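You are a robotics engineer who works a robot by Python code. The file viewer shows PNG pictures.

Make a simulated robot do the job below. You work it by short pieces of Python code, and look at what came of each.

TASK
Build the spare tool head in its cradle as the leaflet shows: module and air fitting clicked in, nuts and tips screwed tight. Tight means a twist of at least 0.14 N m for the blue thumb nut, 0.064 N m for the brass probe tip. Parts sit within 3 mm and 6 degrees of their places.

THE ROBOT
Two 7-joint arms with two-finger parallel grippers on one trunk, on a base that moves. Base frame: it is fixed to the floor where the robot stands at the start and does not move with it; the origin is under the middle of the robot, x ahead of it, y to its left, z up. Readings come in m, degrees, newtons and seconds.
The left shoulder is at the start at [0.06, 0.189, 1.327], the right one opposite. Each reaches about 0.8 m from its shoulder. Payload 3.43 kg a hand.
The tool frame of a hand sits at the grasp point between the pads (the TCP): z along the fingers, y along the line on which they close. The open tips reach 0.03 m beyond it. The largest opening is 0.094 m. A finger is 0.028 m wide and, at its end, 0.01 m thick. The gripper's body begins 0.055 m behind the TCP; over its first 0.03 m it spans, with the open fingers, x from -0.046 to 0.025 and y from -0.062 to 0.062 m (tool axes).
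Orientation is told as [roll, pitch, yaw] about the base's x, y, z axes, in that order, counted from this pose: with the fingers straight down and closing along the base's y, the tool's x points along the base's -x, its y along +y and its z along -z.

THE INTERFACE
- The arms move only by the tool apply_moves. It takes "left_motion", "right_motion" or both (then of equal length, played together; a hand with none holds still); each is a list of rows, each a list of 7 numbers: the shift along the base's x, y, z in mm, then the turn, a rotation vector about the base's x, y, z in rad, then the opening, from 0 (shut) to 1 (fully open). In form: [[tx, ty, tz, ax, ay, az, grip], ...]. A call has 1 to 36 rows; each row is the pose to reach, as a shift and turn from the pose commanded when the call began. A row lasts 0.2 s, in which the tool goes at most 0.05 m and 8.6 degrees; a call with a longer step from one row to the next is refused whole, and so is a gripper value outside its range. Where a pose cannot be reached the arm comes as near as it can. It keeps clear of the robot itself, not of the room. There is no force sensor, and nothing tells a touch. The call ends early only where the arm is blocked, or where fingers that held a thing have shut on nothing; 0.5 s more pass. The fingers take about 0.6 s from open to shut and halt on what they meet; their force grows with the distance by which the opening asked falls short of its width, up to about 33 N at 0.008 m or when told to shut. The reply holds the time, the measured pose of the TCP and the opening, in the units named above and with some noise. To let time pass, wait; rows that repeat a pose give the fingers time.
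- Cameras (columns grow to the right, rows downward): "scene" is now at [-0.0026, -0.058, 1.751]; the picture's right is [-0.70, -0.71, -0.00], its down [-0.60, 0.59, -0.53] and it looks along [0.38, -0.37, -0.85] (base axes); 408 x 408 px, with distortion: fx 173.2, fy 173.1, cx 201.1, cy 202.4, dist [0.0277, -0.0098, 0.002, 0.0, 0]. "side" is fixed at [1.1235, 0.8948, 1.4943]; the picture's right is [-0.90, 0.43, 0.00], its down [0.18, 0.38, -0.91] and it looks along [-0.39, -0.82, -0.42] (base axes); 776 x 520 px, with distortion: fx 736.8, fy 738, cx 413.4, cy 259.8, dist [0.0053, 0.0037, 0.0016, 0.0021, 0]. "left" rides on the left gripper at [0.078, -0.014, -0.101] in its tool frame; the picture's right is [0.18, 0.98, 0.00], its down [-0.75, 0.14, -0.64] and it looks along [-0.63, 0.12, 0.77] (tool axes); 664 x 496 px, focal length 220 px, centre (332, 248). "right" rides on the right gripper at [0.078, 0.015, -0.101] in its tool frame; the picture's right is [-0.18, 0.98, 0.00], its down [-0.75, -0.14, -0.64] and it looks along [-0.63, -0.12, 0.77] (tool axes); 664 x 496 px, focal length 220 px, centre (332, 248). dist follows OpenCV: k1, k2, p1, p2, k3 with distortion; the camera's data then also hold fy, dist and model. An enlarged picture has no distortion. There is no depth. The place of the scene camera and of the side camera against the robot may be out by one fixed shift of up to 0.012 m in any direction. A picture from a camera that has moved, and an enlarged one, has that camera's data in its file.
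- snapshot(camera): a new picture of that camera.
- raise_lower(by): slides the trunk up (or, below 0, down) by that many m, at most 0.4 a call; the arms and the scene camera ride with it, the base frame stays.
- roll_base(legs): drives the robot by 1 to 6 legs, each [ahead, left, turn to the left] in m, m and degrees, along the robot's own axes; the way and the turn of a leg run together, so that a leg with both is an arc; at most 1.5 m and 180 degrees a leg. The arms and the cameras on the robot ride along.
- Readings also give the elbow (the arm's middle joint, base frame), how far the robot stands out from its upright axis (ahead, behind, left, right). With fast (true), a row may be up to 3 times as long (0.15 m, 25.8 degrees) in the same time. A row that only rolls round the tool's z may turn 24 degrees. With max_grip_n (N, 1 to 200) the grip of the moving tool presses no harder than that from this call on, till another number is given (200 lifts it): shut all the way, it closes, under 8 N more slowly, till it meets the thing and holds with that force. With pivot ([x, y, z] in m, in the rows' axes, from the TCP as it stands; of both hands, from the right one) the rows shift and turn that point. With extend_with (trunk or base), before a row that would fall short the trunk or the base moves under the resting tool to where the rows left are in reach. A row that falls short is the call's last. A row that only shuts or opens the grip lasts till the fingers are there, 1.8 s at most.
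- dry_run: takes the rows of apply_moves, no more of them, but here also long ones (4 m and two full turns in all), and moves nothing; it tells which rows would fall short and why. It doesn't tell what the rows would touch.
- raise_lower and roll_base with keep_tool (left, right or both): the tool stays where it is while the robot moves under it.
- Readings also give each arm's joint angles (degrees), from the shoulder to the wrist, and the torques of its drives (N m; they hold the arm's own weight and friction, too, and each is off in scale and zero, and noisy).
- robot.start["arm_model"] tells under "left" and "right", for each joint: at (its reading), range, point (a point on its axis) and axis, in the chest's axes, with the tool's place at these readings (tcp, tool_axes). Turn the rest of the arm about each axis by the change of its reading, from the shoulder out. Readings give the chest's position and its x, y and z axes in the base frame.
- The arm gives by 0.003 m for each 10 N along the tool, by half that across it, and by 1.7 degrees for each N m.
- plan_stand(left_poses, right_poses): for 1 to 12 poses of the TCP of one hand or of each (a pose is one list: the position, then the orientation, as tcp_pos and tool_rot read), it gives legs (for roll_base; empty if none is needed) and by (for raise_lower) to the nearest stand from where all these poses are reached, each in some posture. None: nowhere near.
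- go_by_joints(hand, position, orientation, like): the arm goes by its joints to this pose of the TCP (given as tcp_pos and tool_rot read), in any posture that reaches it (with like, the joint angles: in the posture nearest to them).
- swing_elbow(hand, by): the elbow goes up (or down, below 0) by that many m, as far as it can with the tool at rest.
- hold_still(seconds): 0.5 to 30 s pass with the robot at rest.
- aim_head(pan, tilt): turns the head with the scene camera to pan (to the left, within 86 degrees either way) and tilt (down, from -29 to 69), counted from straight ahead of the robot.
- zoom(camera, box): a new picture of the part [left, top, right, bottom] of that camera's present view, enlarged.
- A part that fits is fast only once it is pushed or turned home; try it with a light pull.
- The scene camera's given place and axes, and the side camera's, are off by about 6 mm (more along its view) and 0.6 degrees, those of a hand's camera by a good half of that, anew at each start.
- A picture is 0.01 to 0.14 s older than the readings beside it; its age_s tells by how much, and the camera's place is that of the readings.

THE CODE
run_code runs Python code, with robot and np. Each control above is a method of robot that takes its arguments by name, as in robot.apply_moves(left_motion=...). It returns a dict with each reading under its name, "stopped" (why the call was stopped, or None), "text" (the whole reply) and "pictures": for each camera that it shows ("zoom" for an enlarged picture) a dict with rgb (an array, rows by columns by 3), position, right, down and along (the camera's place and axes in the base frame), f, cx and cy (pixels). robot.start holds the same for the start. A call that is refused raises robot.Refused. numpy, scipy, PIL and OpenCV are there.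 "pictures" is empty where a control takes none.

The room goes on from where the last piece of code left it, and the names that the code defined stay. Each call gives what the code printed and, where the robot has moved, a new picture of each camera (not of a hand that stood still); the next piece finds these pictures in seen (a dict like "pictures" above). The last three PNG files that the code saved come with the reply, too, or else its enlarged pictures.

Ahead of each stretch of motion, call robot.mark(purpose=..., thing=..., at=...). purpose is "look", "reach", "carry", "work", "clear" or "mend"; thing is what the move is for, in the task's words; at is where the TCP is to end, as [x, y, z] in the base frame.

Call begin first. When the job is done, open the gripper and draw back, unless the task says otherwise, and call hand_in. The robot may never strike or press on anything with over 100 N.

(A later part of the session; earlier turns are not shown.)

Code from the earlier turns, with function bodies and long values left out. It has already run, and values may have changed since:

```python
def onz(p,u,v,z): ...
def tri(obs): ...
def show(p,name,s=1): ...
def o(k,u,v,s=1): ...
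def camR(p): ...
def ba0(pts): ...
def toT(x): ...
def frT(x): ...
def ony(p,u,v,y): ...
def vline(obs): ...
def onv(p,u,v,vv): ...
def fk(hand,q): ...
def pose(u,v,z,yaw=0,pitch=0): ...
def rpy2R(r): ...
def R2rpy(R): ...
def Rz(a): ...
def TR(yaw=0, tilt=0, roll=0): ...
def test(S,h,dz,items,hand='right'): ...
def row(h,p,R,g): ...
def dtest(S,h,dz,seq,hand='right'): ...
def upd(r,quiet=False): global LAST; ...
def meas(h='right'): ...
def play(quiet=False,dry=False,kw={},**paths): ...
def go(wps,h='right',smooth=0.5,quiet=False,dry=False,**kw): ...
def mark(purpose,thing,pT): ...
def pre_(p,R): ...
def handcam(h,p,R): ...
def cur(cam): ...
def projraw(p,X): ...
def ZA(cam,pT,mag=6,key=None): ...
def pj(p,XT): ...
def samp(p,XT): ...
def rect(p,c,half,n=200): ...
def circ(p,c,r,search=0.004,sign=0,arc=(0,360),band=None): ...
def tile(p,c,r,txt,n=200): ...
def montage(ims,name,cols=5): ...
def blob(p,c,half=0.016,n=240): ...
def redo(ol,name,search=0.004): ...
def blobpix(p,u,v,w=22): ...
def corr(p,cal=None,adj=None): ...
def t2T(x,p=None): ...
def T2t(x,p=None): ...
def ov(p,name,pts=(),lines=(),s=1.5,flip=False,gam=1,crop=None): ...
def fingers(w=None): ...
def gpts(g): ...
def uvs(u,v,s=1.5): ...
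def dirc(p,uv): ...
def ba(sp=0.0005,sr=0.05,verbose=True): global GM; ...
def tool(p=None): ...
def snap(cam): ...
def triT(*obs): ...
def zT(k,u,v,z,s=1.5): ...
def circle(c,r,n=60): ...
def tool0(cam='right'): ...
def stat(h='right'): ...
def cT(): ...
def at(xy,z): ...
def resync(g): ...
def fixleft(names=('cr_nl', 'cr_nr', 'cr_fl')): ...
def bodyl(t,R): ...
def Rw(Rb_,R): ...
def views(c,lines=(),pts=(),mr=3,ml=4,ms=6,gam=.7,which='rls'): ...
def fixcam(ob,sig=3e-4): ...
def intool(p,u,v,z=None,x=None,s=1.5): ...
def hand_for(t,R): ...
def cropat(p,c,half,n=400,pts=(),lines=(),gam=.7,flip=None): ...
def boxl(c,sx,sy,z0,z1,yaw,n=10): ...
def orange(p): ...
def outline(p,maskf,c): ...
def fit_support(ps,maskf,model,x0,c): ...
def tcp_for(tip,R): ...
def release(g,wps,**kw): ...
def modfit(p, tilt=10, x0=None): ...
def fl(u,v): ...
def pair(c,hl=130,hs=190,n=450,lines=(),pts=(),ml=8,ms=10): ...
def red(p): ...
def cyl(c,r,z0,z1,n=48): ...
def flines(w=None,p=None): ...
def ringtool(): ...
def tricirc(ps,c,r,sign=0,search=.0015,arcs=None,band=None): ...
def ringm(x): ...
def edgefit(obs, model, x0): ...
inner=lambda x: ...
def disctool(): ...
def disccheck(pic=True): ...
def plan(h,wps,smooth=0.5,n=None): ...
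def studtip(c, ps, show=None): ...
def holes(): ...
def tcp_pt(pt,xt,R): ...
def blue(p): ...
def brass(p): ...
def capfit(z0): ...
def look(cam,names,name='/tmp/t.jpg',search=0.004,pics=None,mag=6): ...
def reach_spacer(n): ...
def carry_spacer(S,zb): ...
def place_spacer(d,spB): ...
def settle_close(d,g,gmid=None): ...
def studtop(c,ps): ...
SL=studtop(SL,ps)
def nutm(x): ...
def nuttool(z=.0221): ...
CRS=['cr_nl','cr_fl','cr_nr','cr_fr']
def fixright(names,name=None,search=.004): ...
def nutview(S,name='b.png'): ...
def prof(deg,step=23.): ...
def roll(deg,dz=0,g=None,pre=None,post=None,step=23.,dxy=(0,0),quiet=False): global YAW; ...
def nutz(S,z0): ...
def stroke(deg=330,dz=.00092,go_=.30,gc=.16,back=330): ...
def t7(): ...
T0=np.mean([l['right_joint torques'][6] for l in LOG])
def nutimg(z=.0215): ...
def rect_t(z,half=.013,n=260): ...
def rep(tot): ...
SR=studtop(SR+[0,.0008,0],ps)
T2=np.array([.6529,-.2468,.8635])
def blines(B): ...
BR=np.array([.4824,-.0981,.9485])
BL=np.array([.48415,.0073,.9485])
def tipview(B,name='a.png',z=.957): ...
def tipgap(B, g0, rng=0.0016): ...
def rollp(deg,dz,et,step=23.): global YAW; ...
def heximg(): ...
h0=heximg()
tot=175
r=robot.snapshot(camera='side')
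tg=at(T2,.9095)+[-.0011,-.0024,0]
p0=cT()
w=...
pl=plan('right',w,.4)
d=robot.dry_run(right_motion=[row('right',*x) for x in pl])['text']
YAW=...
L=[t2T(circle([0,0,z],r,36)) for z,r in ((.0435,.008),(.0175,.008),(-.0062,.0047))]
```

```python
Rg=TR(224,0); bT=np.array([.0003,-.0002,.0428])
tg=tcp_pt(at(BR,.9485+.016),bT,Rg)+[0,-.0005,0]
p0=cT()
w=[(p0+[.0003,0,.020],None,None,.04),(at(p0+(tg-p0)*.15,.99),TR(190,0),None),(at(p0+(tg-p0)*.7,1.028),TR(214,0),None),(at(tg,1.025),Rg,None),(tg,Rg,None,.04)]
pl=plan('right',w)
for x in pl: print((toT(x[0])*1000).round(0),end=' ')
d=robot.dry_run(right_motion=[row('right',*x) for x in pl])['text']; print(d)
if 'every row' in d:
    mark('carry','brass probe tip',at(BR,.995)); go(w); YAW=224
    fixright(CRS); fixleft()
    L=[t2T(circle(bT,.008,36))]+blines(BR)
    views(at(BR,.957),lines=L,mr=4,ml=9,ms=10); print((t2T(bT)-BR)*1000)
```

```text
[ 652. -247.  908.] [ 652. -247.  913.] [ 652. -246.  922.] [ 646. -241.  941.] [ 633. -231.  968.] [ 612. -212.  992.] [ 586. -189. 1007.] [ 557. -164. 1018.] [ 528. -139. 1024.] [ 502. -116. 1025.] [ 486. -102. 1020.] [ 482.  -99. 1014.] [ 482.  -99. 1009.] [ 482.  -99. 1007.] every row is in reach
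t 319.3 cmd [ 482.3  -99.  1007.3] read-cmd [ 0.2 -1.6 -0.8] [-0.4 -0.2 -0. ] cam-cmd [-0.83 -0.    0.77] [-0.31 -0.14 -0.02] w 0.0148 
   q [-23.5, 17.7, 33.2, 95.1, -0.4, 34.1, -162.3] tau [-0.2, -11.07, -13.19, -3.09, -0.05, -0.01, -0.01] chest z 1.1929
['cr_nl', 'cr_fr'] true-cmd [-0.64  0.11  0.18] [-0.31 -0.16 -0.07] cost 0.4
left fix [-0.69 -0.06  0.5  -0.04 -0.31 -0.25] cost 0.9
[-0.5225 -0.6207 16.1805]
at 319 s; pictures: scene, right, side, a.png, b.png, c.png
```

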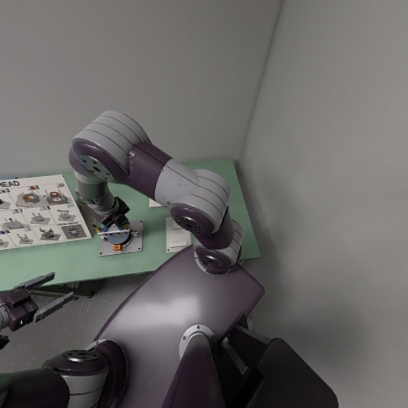

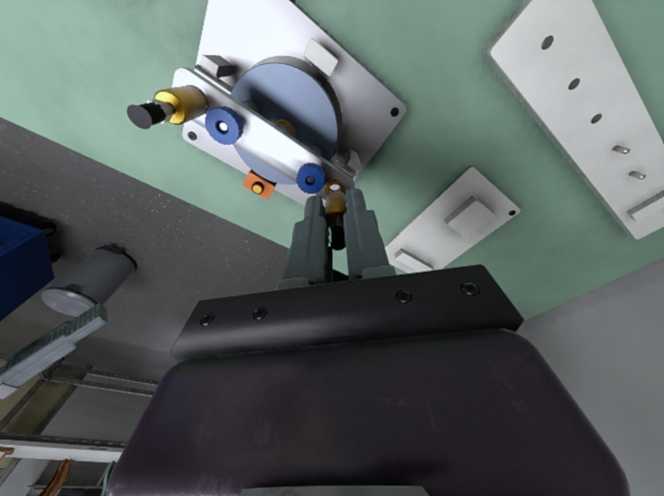

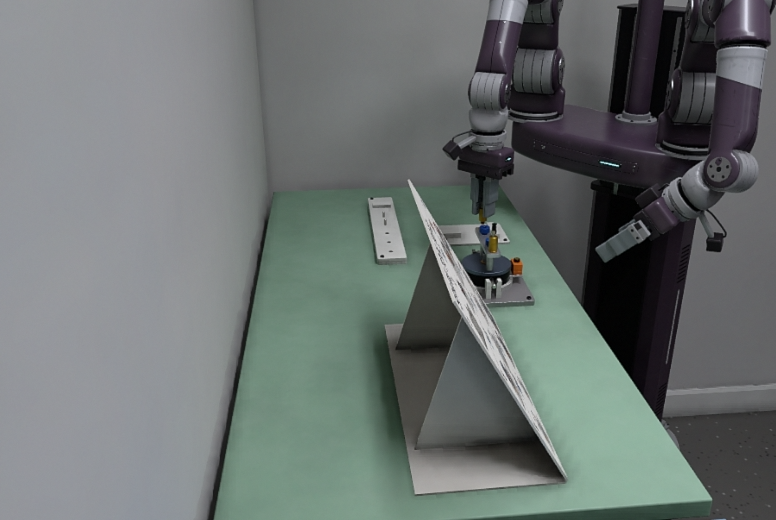

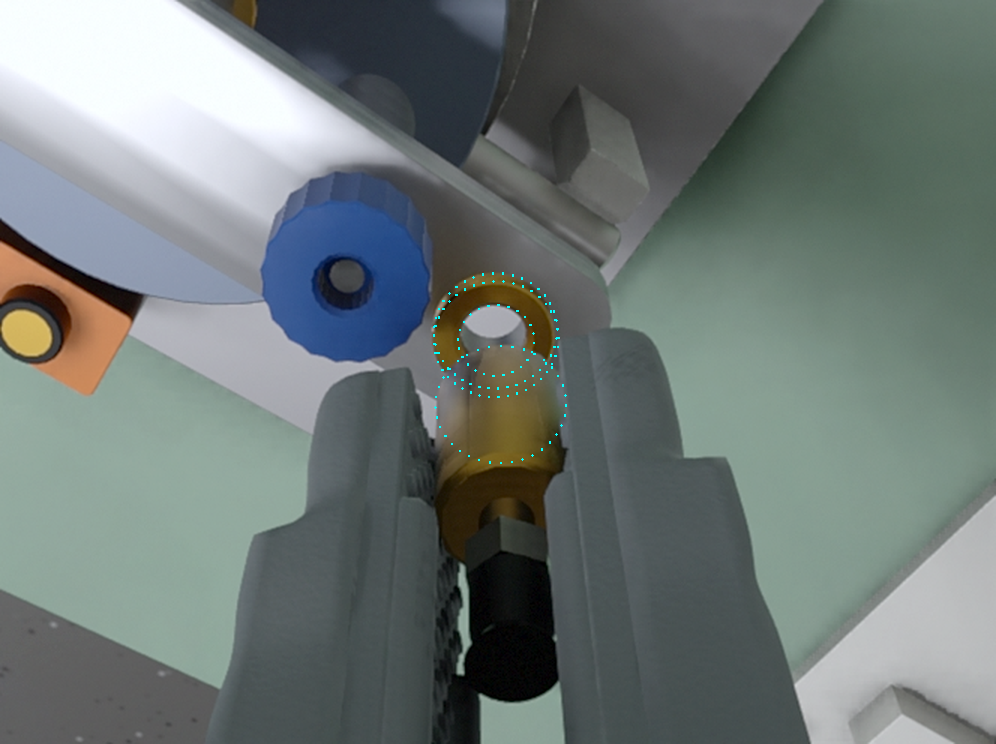

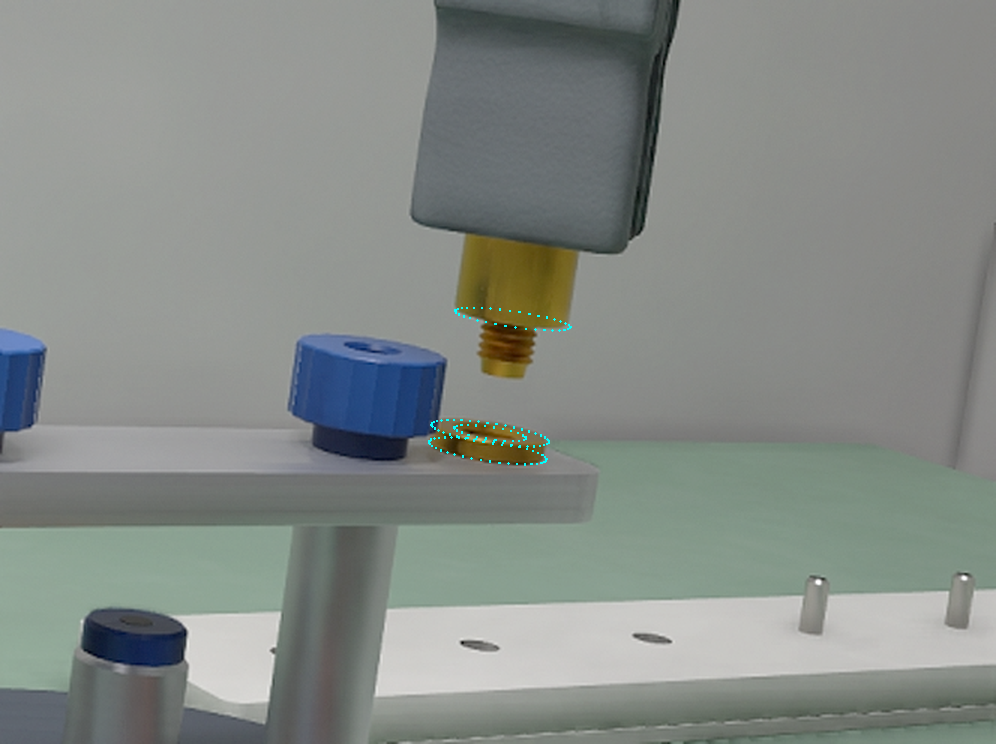

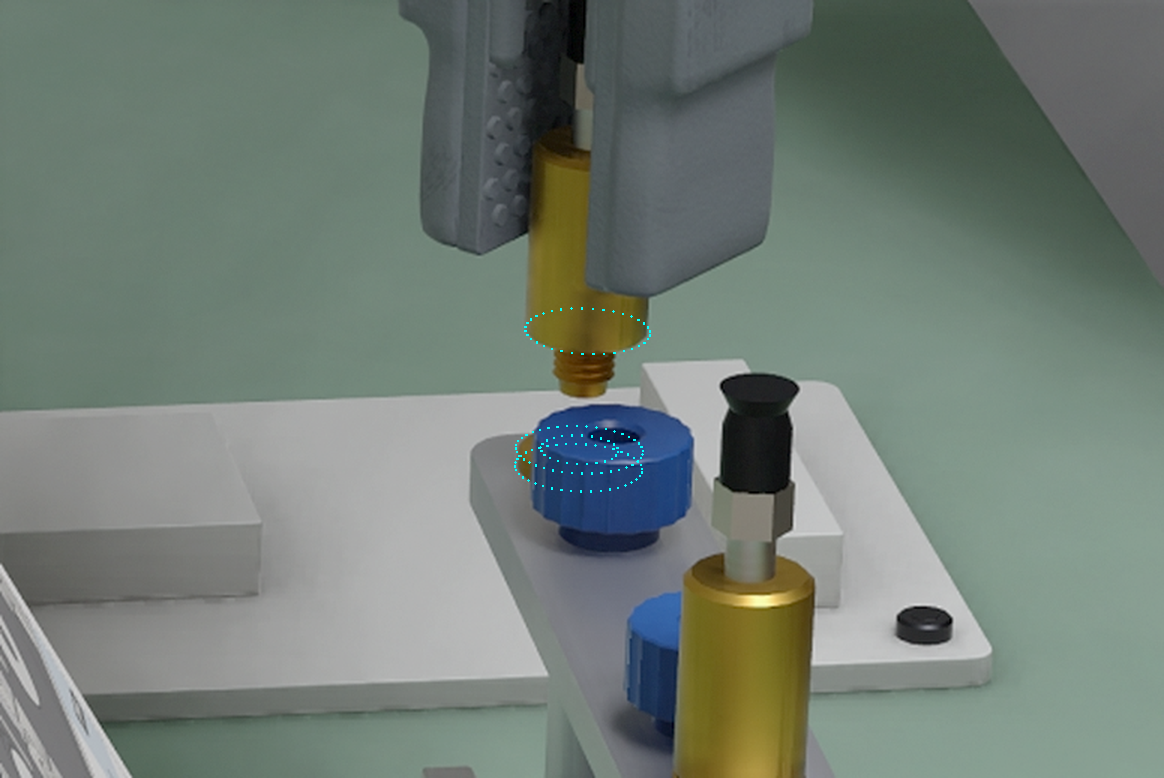

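```python
e=triT(('l',*fl(503,374)),('s',583,390,1.5)); bb=triT(('l',*fl(512,319)),('s',587,331,1.5)); b=triT(('l',*fl(489,432)),('s',579,449,1.5))
print((e-b)*1000,(bb-b)*1000); bT=T2t(bb); print(bT*1000); BR=at(b,.9485)
dd=-((e-b)+(bb-b))/2; dd[2]=0; assert np.linalg.norm(dd)<.0016
p0=cT()
go([(p0+dd*.85+[0,0,-.006],None,None,.025),(p0+dd*.85+[0,0,-.0096],None,None,.01)])
fixright(CRS); fixleft(); print((t2T(bT)-BR)*1000); tipview(BR)
```

```text
[482.13 -98.78 956.65] [0.12, 0.12]
[481.94 -98.88 964.58] [0.06, 0.06]
[482.45 -98.14 948.53] [0.05, 0.05]
[-0.3198 -0.6453  8.1162] [-0.5063 -0.7432 16.0501]
[ 0.234  -0.0413 42.9004]
t 320.6 cmd [482.7 -98.4 997.7] read-cmd [-1.3 -1.1 -0.1] [-0.4 -0.2 -0. ] cam-cmd [-1.58 -0.04 -0.28] [-0.19 -0.11 -0.06] w 0.0148 
   q [-23.4, 18.7, 33.8, 94.7, -0.4, 32.9, -162.4] tau [-0.23, -11.36, -13.14, -3.16, -0.08, -0.1, 0.05] chest z 1.1929
['cr_nl', 'cr_fr'] true-cmd [-0.49 -0.82  0.81] [-0.21 -0.13 -0.09] cost 1.5
left fix [-0.69 -0.08  0.52 -0.11 -0.09 -0.21] cost 0.9
[-0.026 -1.012  7.106]
at 321 s; pictures: scene, right, side, a.png
```

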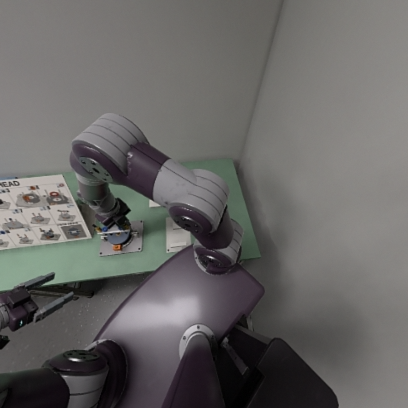

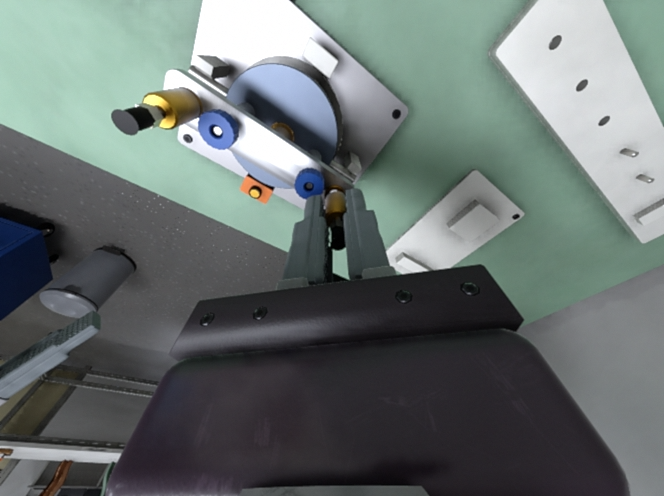

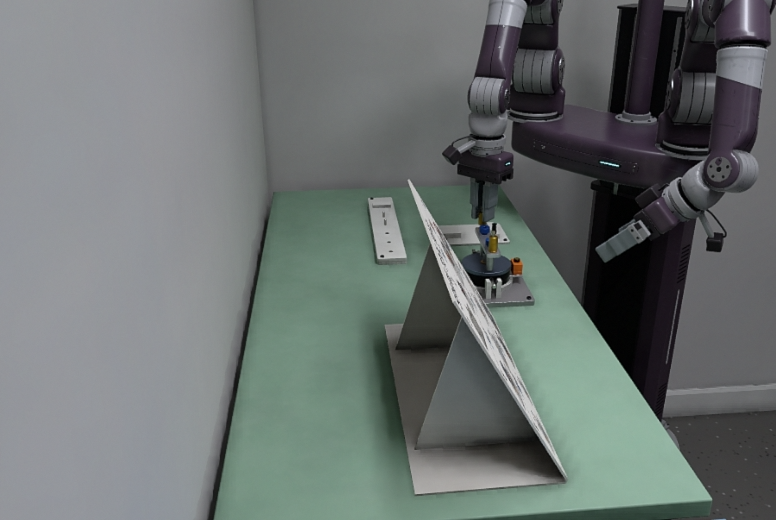

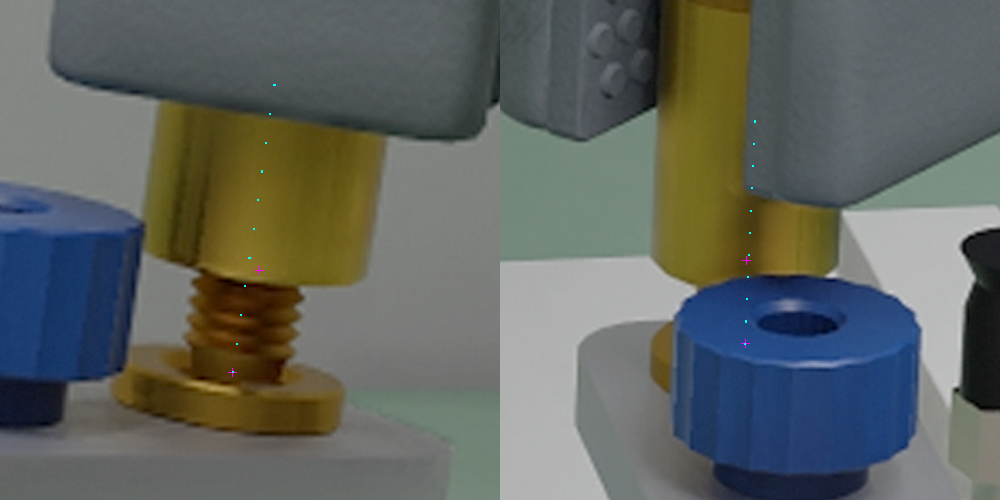

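```python
p0=cT()
go([(p0+[0,.0007,-.001],None,None,.006),(p0+[0,.0007,-.0038],None,None,.006)])
fixright(CRS); fixleft(); print((t2T(bT)-BR)*1000,tipgap(BR,.0042)); tipview(BR)
```

```text
t 321.9 cmd [482.7 -97.7 993.9] read-cmd [-0.1 -2.1 -0.1] [ 0.   0.1 -0. ] cam-cmd [-0.41 -1.09  2.1 ] [-0.14 -0.09 -0.05] w 0.0148 
   q [-23.4, 19.4, 33.9, 94.2, -0.2, 32.5, -162.6] tau [-0.57, -10.88, -13.3, -3.97, 0.08, -0.94, -0.07] chest z 1.192
['cr_nl', 'cr_fr'] true-cmd [-0.18 -0.7   1.28] [-0.13 -0.1  -0.07] cost 0.5
left fix [-0.69 -0.09  0.57  0.04 -0.33 -0.13] cost 1.0
[ 0.2698 -0.1298  3.7775] 4.19
at 322 s; pictures: scene, right, side, a.png
```

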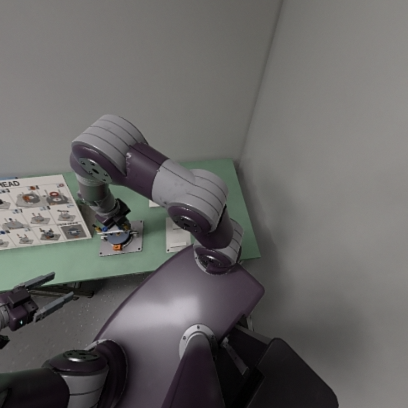

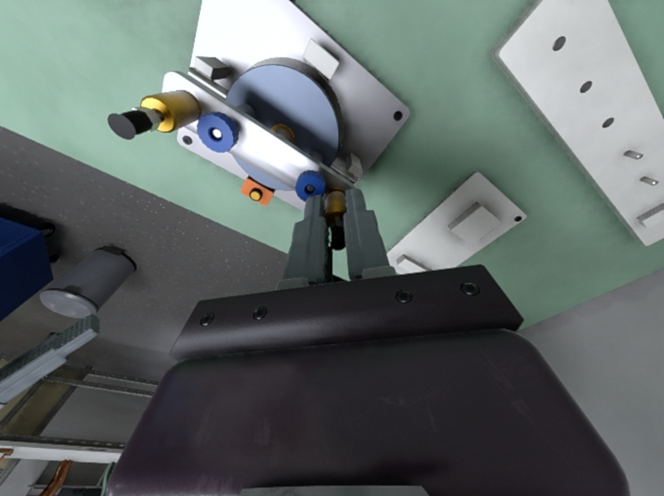

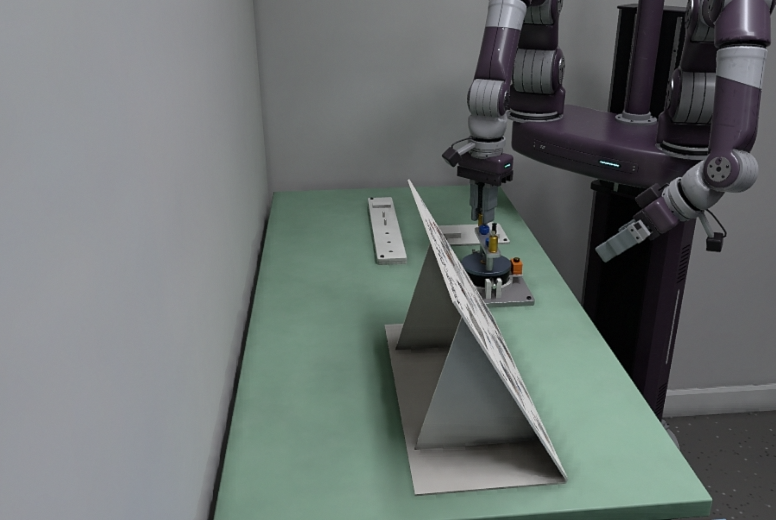

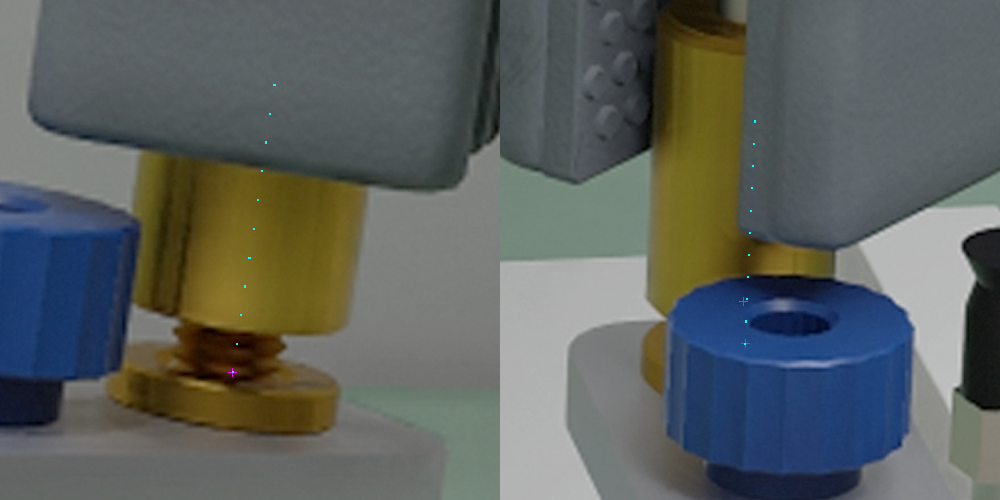

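```python
h0=heximg()
mark('work','brass probe tip',at(BR,.993))
rollp(-326,-.0011,bT)
fixright(CRS); fixleft(); print((t2T(bT)-BR)*1000,tipgap(BR,.0031,.001),t7()); tipview(BR); montage([h0,heximg()],'b.png',2)
```

```text
t 325.5 cmd [482.8 -97.7 992.8] read-cmd [ 0.  -1.1  0.9] [-0.2  0.  -0.2] cam-cmd [-0.97 -1.27  0.86] [-0.08 -0.07 -0.25] w 0.0148 
   q [-23.4, 19.9, 33.4, 94.6, 0.0, 32.2, 163.4] tau [-0.6, -10.87, -13.57, -4.02, 0.01, -0.94, -0.05] chest z 1.1919
['cr_nl', 'cr_nr', 'cr_fr'] true-cmd [-0.43 -0.93  1.19] [-0.03 -0.   -0.13] cost 3.1
left fix [-0.77  0.    0.57 -0.07 -0.05 -0.11] cost 1.2
[-0.0561 -0.2841  2.5887] 3.03 -0.05
at 325 s; pictures: scene, right, side, a.png, b.png
```

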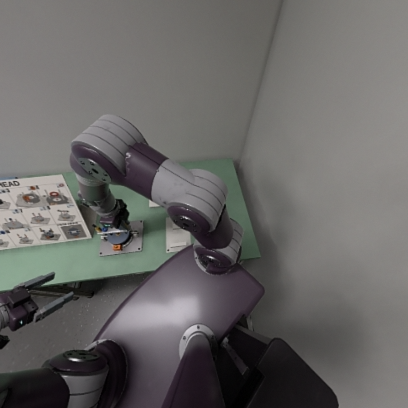

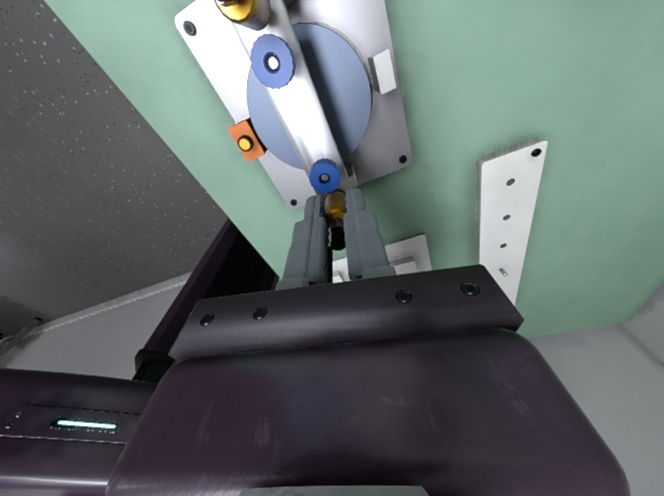

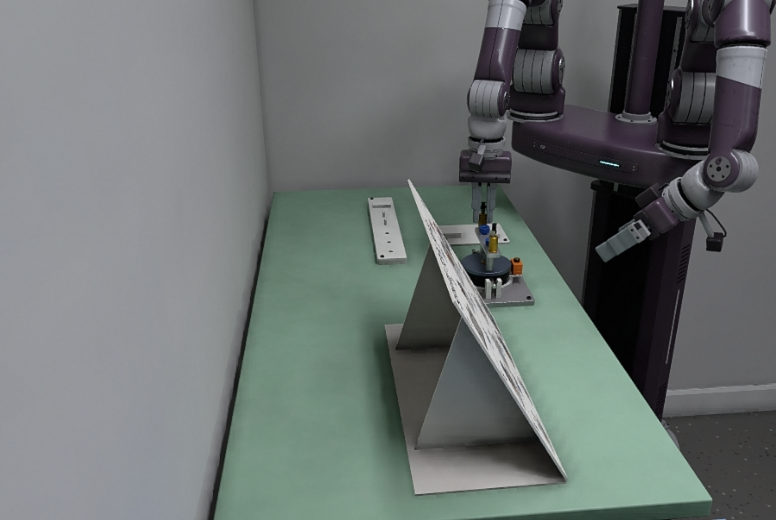

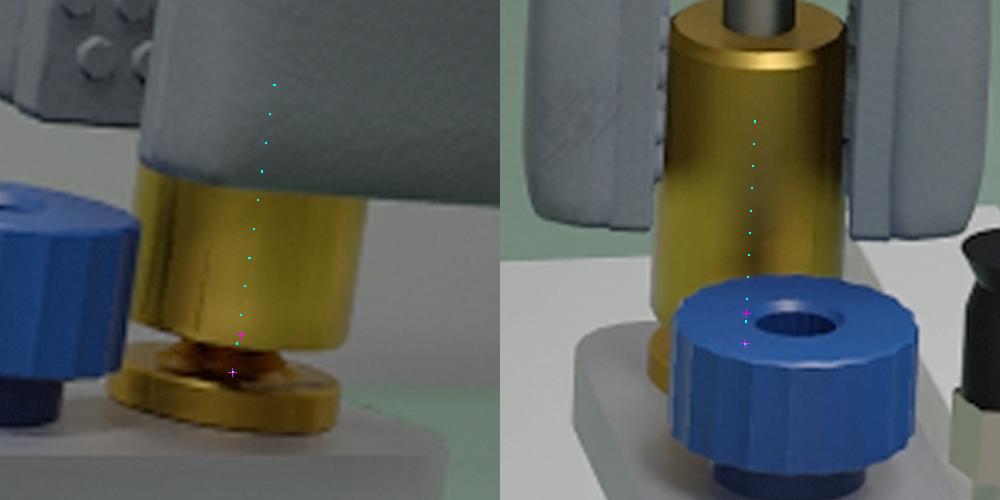

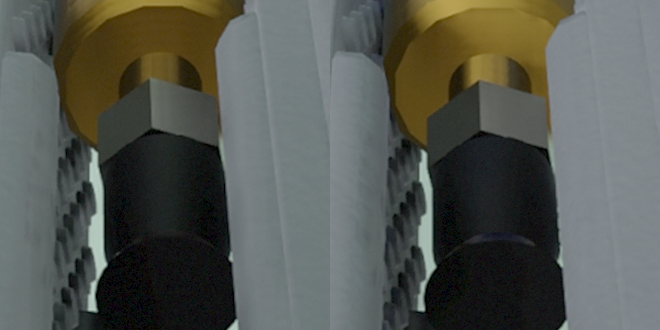

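```python
hs=[]
for k in range(2):
    roll(326,.0011,.27,pre=.27,post=.11,quiet=True); hs.append(heximg())
    roll(-326,-.0011); hs.append(heximg())
    fixleft(); print(tipgap(BR,.0019-.0012*k,.0006),t7())
    if t7()-T0>.14: break
fixright(CRS); print((t2T(np.array([0,0,.03]))-BR)*1000)
tipview(BR); montage(hs,'b.png',2)
```

```text
t 333.8 cmd [482.8 -97.7 992.8] read-cmd [0.5 0.8 0.1] [ 0.2 -0.  -0. ] cam-cmd [ 1.41  0.47 -0.78] [ 0.32 -0.13  0.04] w 0.0147 
   q [-23.2, 20.1, 32.9, 95.2, 0.3, 31.5, 162.8] tau [0.28, -10.41, -10.52, -1.59, -0.31, 0.54, -0.04] chest z 1.1928
left fix [-0.68 -0.07  0.55  0.01 -0.28 -0.09] cost 0.9
2.2 -0.04
t 342.2 cmd [482.8 -97.7 992.8] read-cmd [-0.4  1.2  0. ] [ 0.1 -0.  -0. ] cam-cmd [ 0.04 -1.14 -0.68] [0.26 0.11 0.05] w 0.0149 
   q [-23.2, 20.4, 32.5, 95.4, 0.4, 31.6, 162.8] tau [-0.1, -10.18, -10.86, -1.79, -0.13, 0.39, -0.01] chest z 1.1933
left fix [-0.71 -0.02  0.45 -0.11 -0.18 -0.14] cost 0.9
0.34 -0.01
['cr_nl', 'cr_nr', 'cr_fr'] true-cmd [ 0.34 -0.09  0.17] [0.29 0.16 0.11] cost 1.7
[ 0.6204  0.4945 14.4702]
at 342 s; pictures: scene, side, a.png, b.png
```

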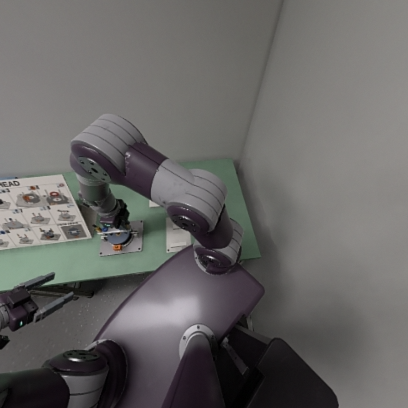

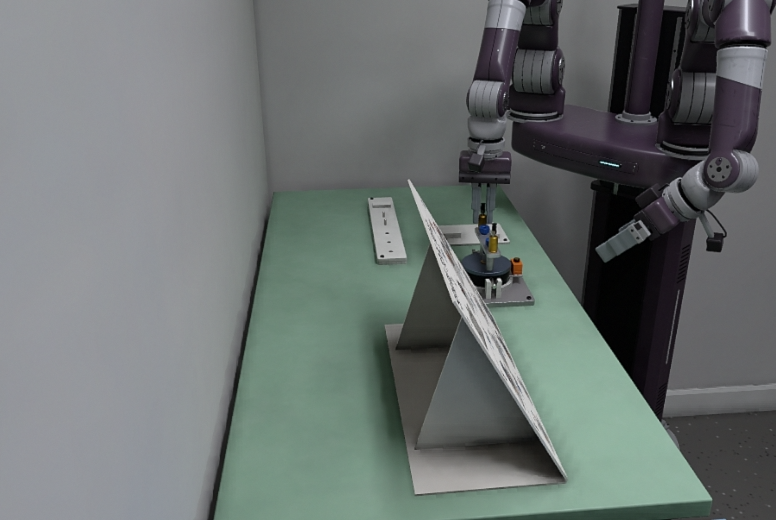

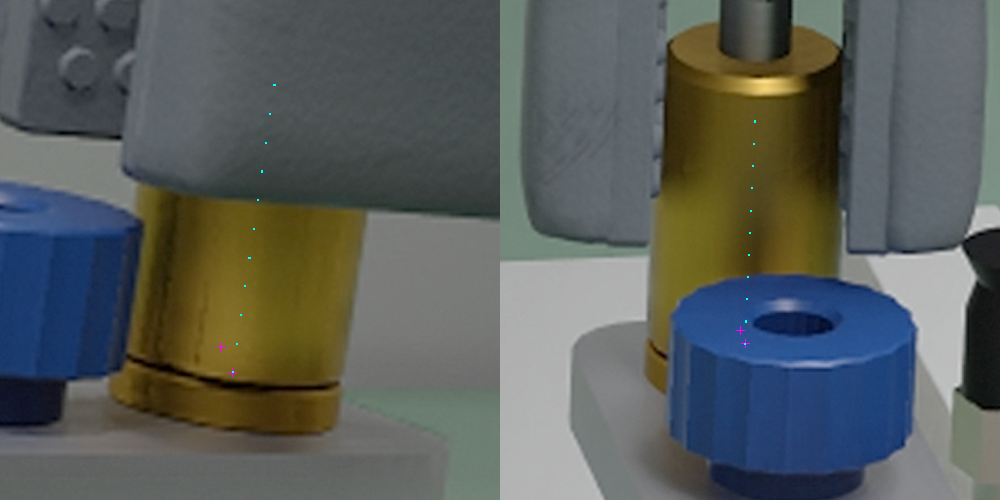

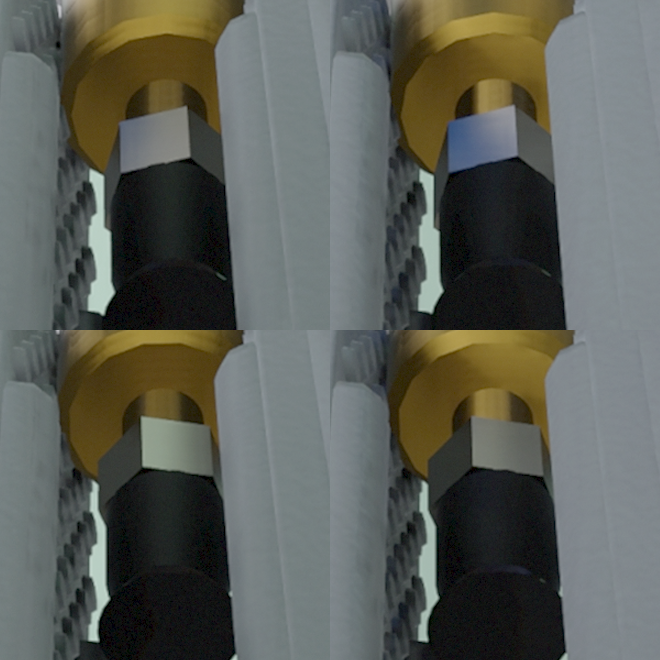

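```python
roll(250,.0006,.27,pre=.27,post=.09,dxy=(-.0002,-.0002),quiet=True); hs=[heximg()]
roll(-100,-.00035); tot=100; rep(tot); hs.append(heximg()); hist=[t7()]
for k in range(6):
    if t7()-T0>.21 or (len(hist)>1 and (hist[-1]+hist[-2])/2-T0>.16): break
    roll(-14,0,quiet=True); tot+=14; rep(tot); hs.append(heximg()); hist.append(t7())
fixleft(); tipview(BR); montage(hs,'b.png',4)
```

```text
t 347.7 cmd [482.6 -97.9 993. ] read-cmd [ 0.9 -0.2 -0.4] [-0.1 -0.   0.2] cam-cmd [ 1.07  0.33 -0.83] [0.04 0.01 0.15] w 0.0149 
   q [-23.4, 20.2, 32.6, 95.4, 0.0, 31.7, 13.0] tau [0.43, -10.97, -11.93, -2.19, 0.07, 0.46, 0.08] chest z 1.1929
100 tau7 0.08 w 0.0149 yaw err 0.17 [0.43, -10.97, -11.93, -2.19, 0.07, 0.46]
114 tau7 0.15 w 0.0149 yaw err -0.03 [-1.06, -10.79, -13.66, -3.5, 0.41, 0.04]
128 tau7 0.16 w 0.0149 yaw err 0.47 [-0.33, -11.92, -14.86, -4.12, 0.15, -0.05]
left fix [-0.69 -0.1   0.53 -0.04 -0.09 -0.23] cost 1.0
at 349 s; pictures: scene, right, side, a.png, b.png
```

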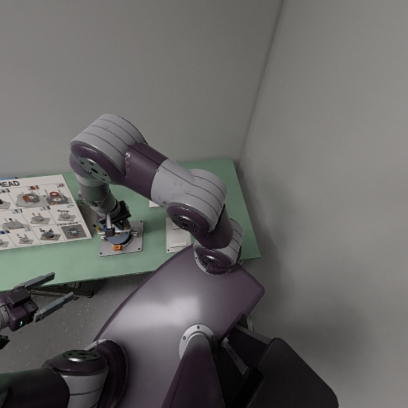

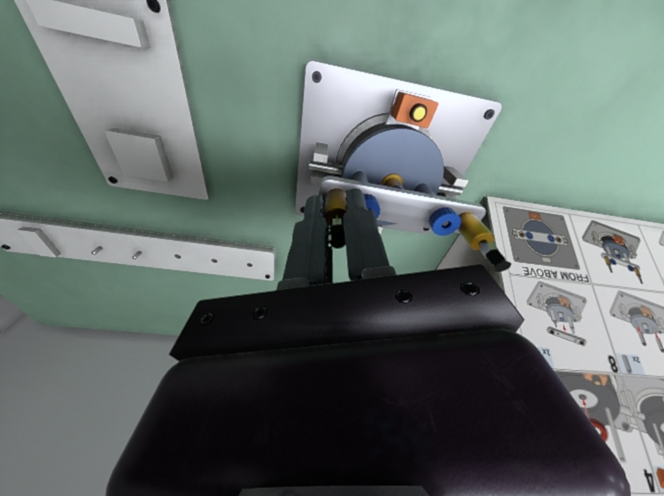

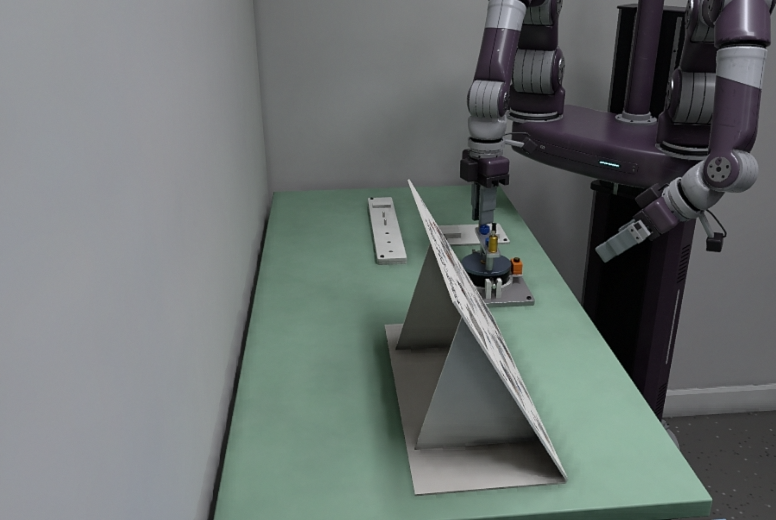

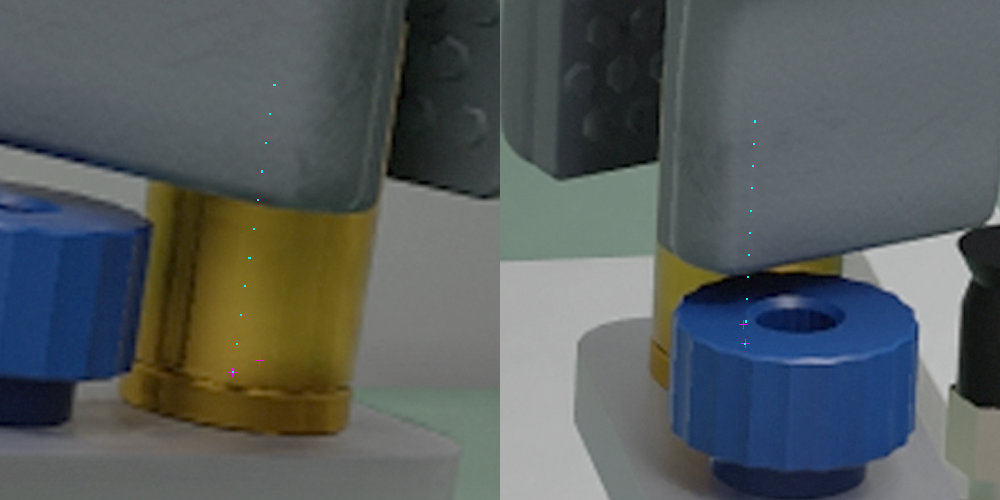

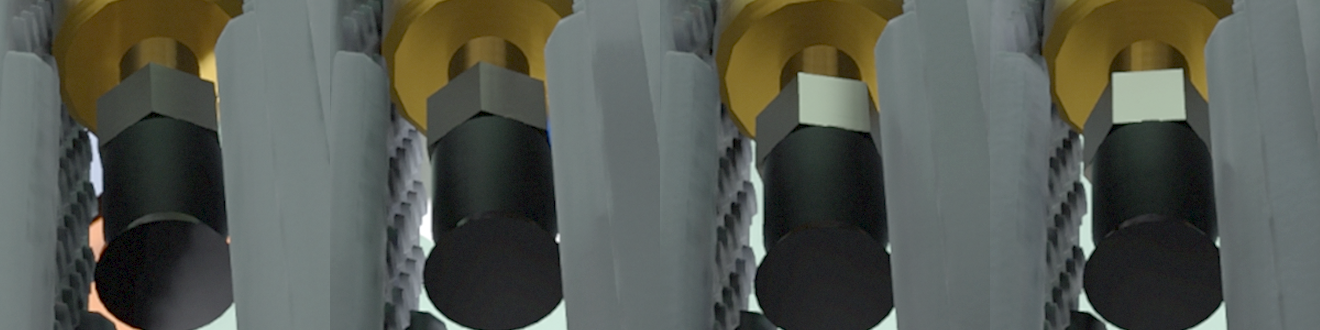

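```python
p0=cT(); tg=np.array([.43,-.21,1.08])
w=[(at(p0,1.05),None,None,.08),(tg,None,.6)]
d=robot.dry_run(right_motion=[row('right',*x) for x in plan('right',w,.4)])['text']; print(d)
if 'every row' in d:
    mark('clear','brass probe tip',tg)
    release(.35,w)
    fixleft()
    c=at((BL+BR)/2,.925)
    views(c,mr=2.5,ml=3,ms=5)
```

```text
every row is in reach
t 352.0 cmd [ 430. -210. 1080.] read-cmd [ 0.6  2.2 -2.1] [ 0.  -0.1 -0. ] cam-cmd [ 0.69  1.14 -1.94] [ 0.1  -0.1   0.03] w 0.0568 
   q [-21.7, -8.3, 31.1, 122.8, -0.1, 34.2, 39.6] tau [-0.43, -5.09, -10.87, -3.54, -0.06, 0.06, 0.01] chest z 1.1956
left fix [-0.68 -0.15  0.61 -0.08 -0.26 -0.33] cost 1.1
at 352 s; pictures: scene, right, side, a.png, b.png, c.png
```

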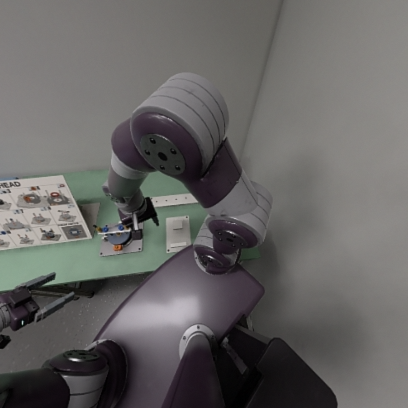

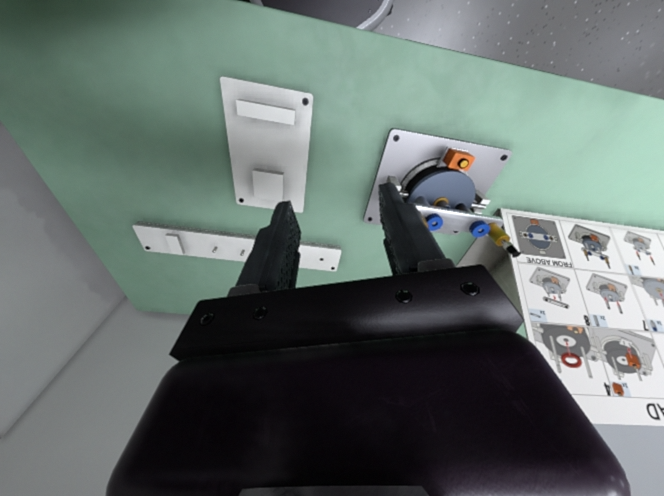

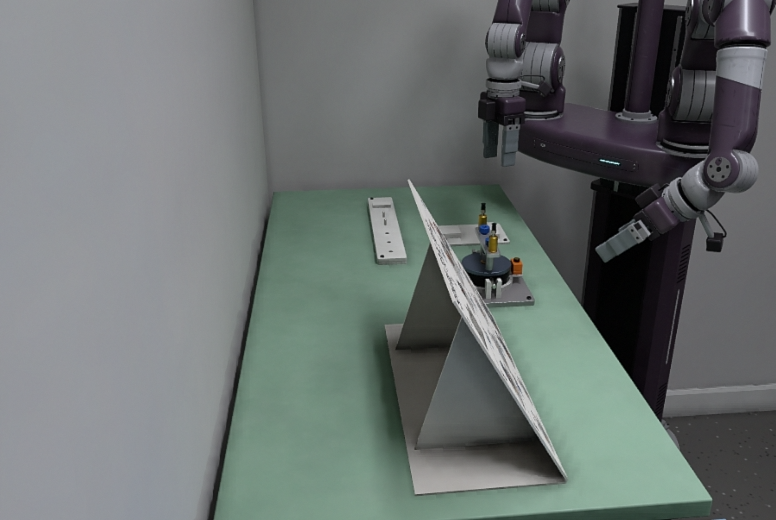

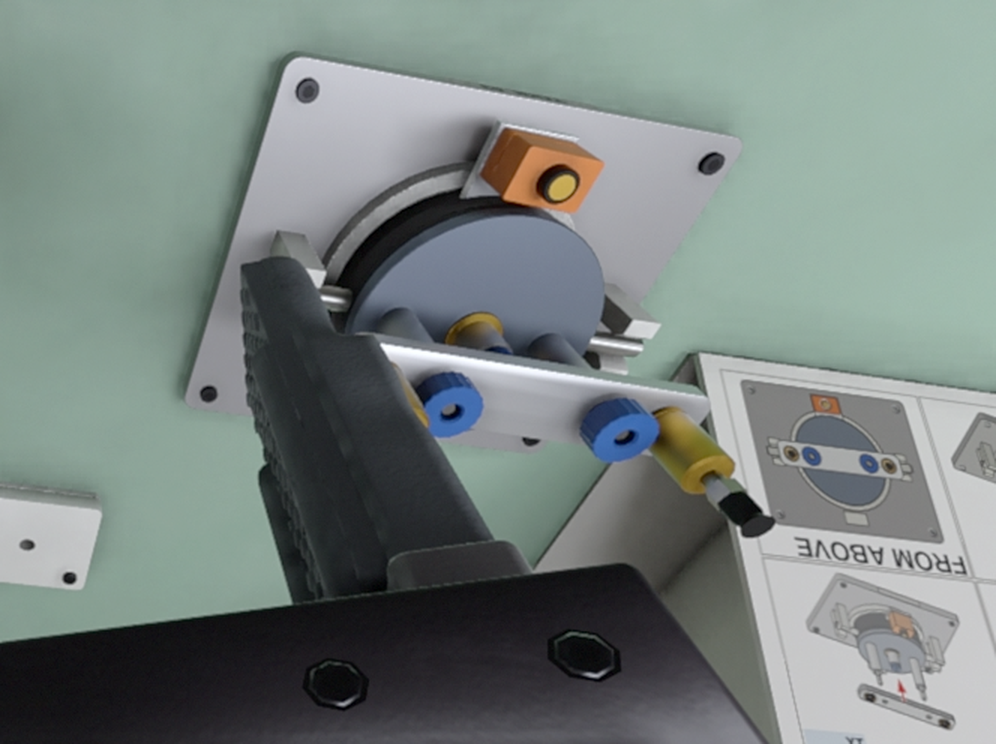

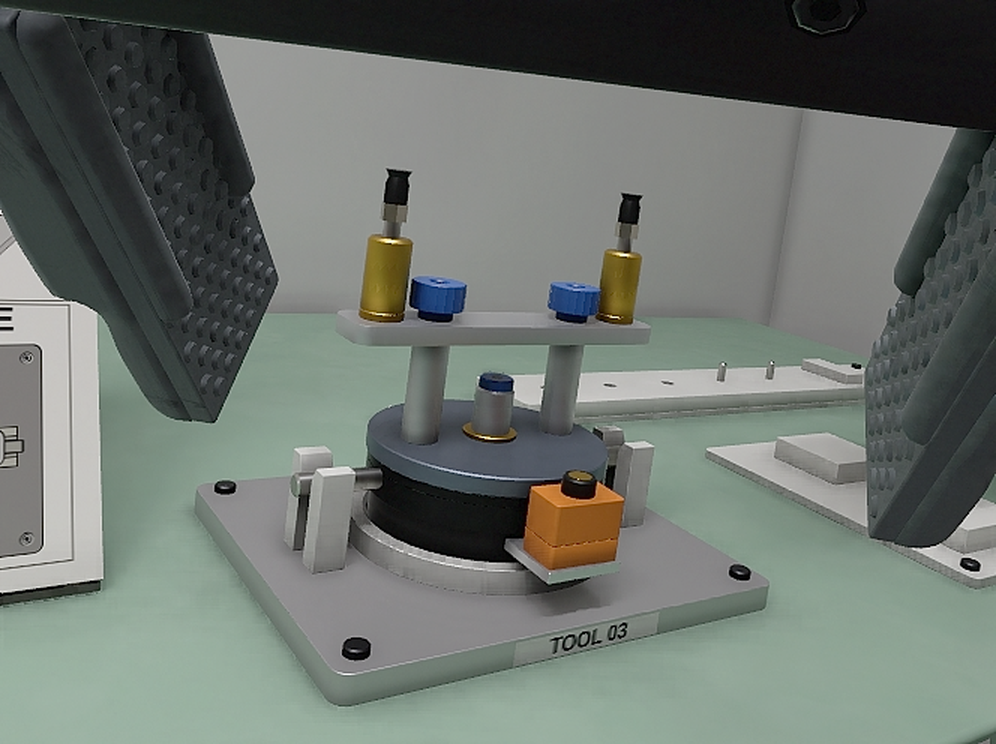

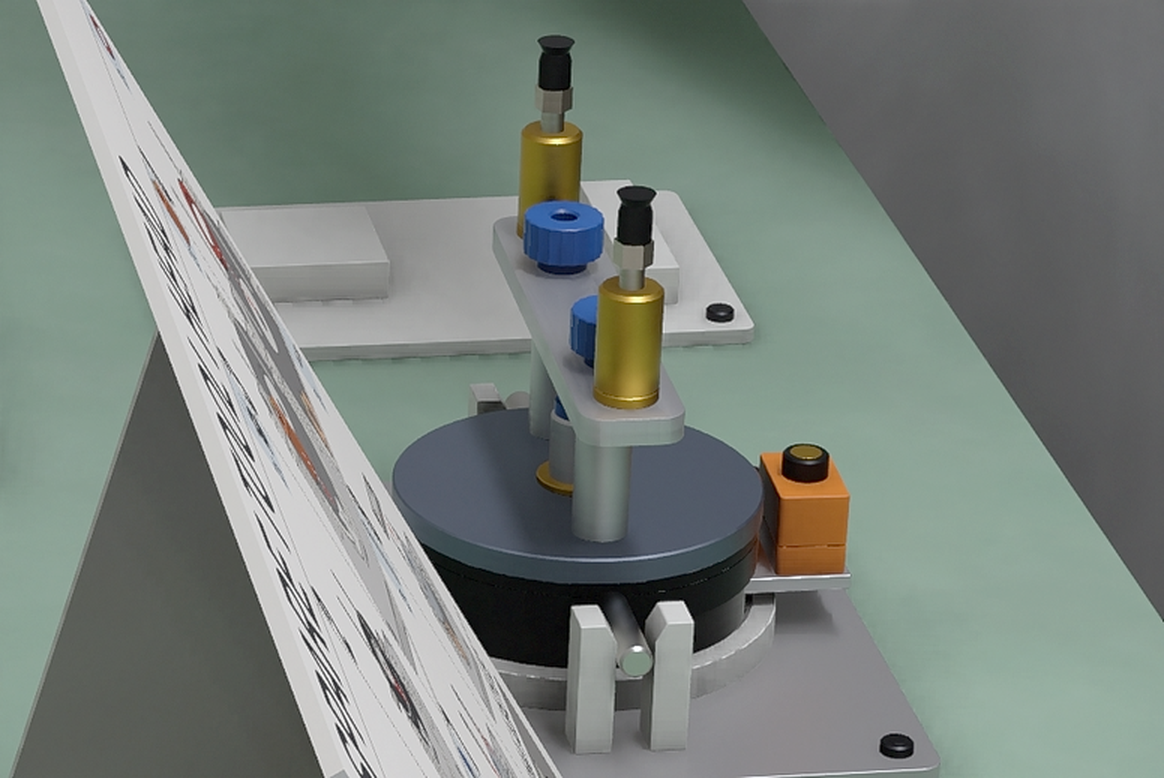

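```python
ims=[]
for B,S in ((BL,SL),(BR,SR)):
    c=at((B+S)/2,.965)
    L=[circle(at(B,.9982),.0047,20),circle(at(B,.9745),.008,28),circle(at(S,.9594),.010,32)]
    ims.append(cropat(ZA('left',c,6),c,170,600,lines=L))
montage(ims,'a.png',2)
print(nutz(SR,.9595))
```

```text
959.9
at 352 s; pictures: a.png
```

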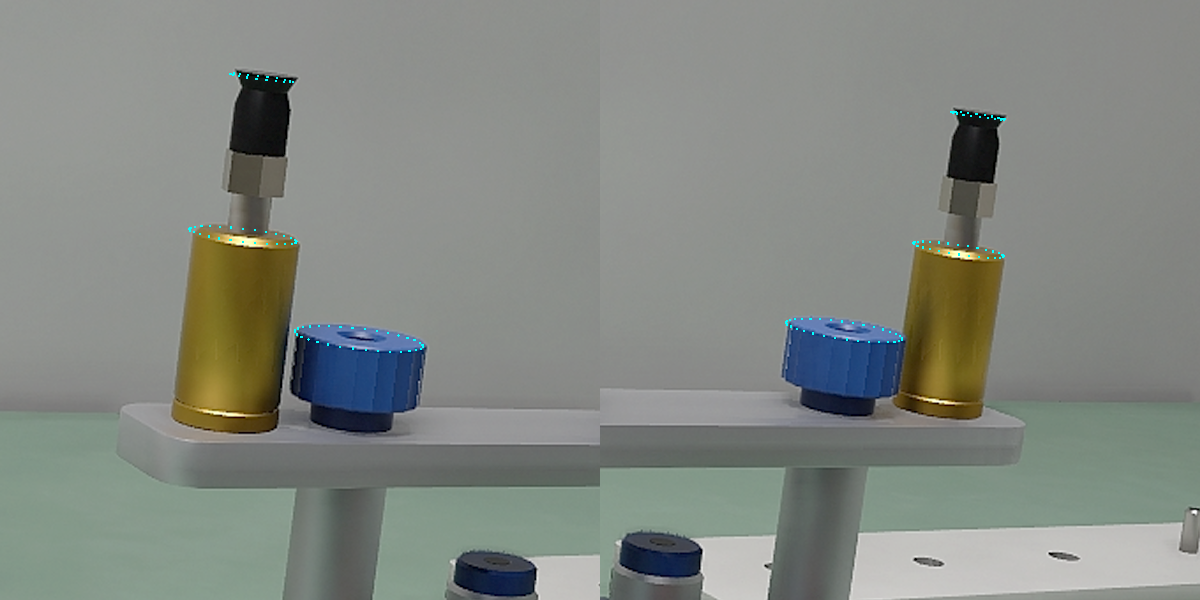

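Request:
hand_in()

```text
Handed in.
```

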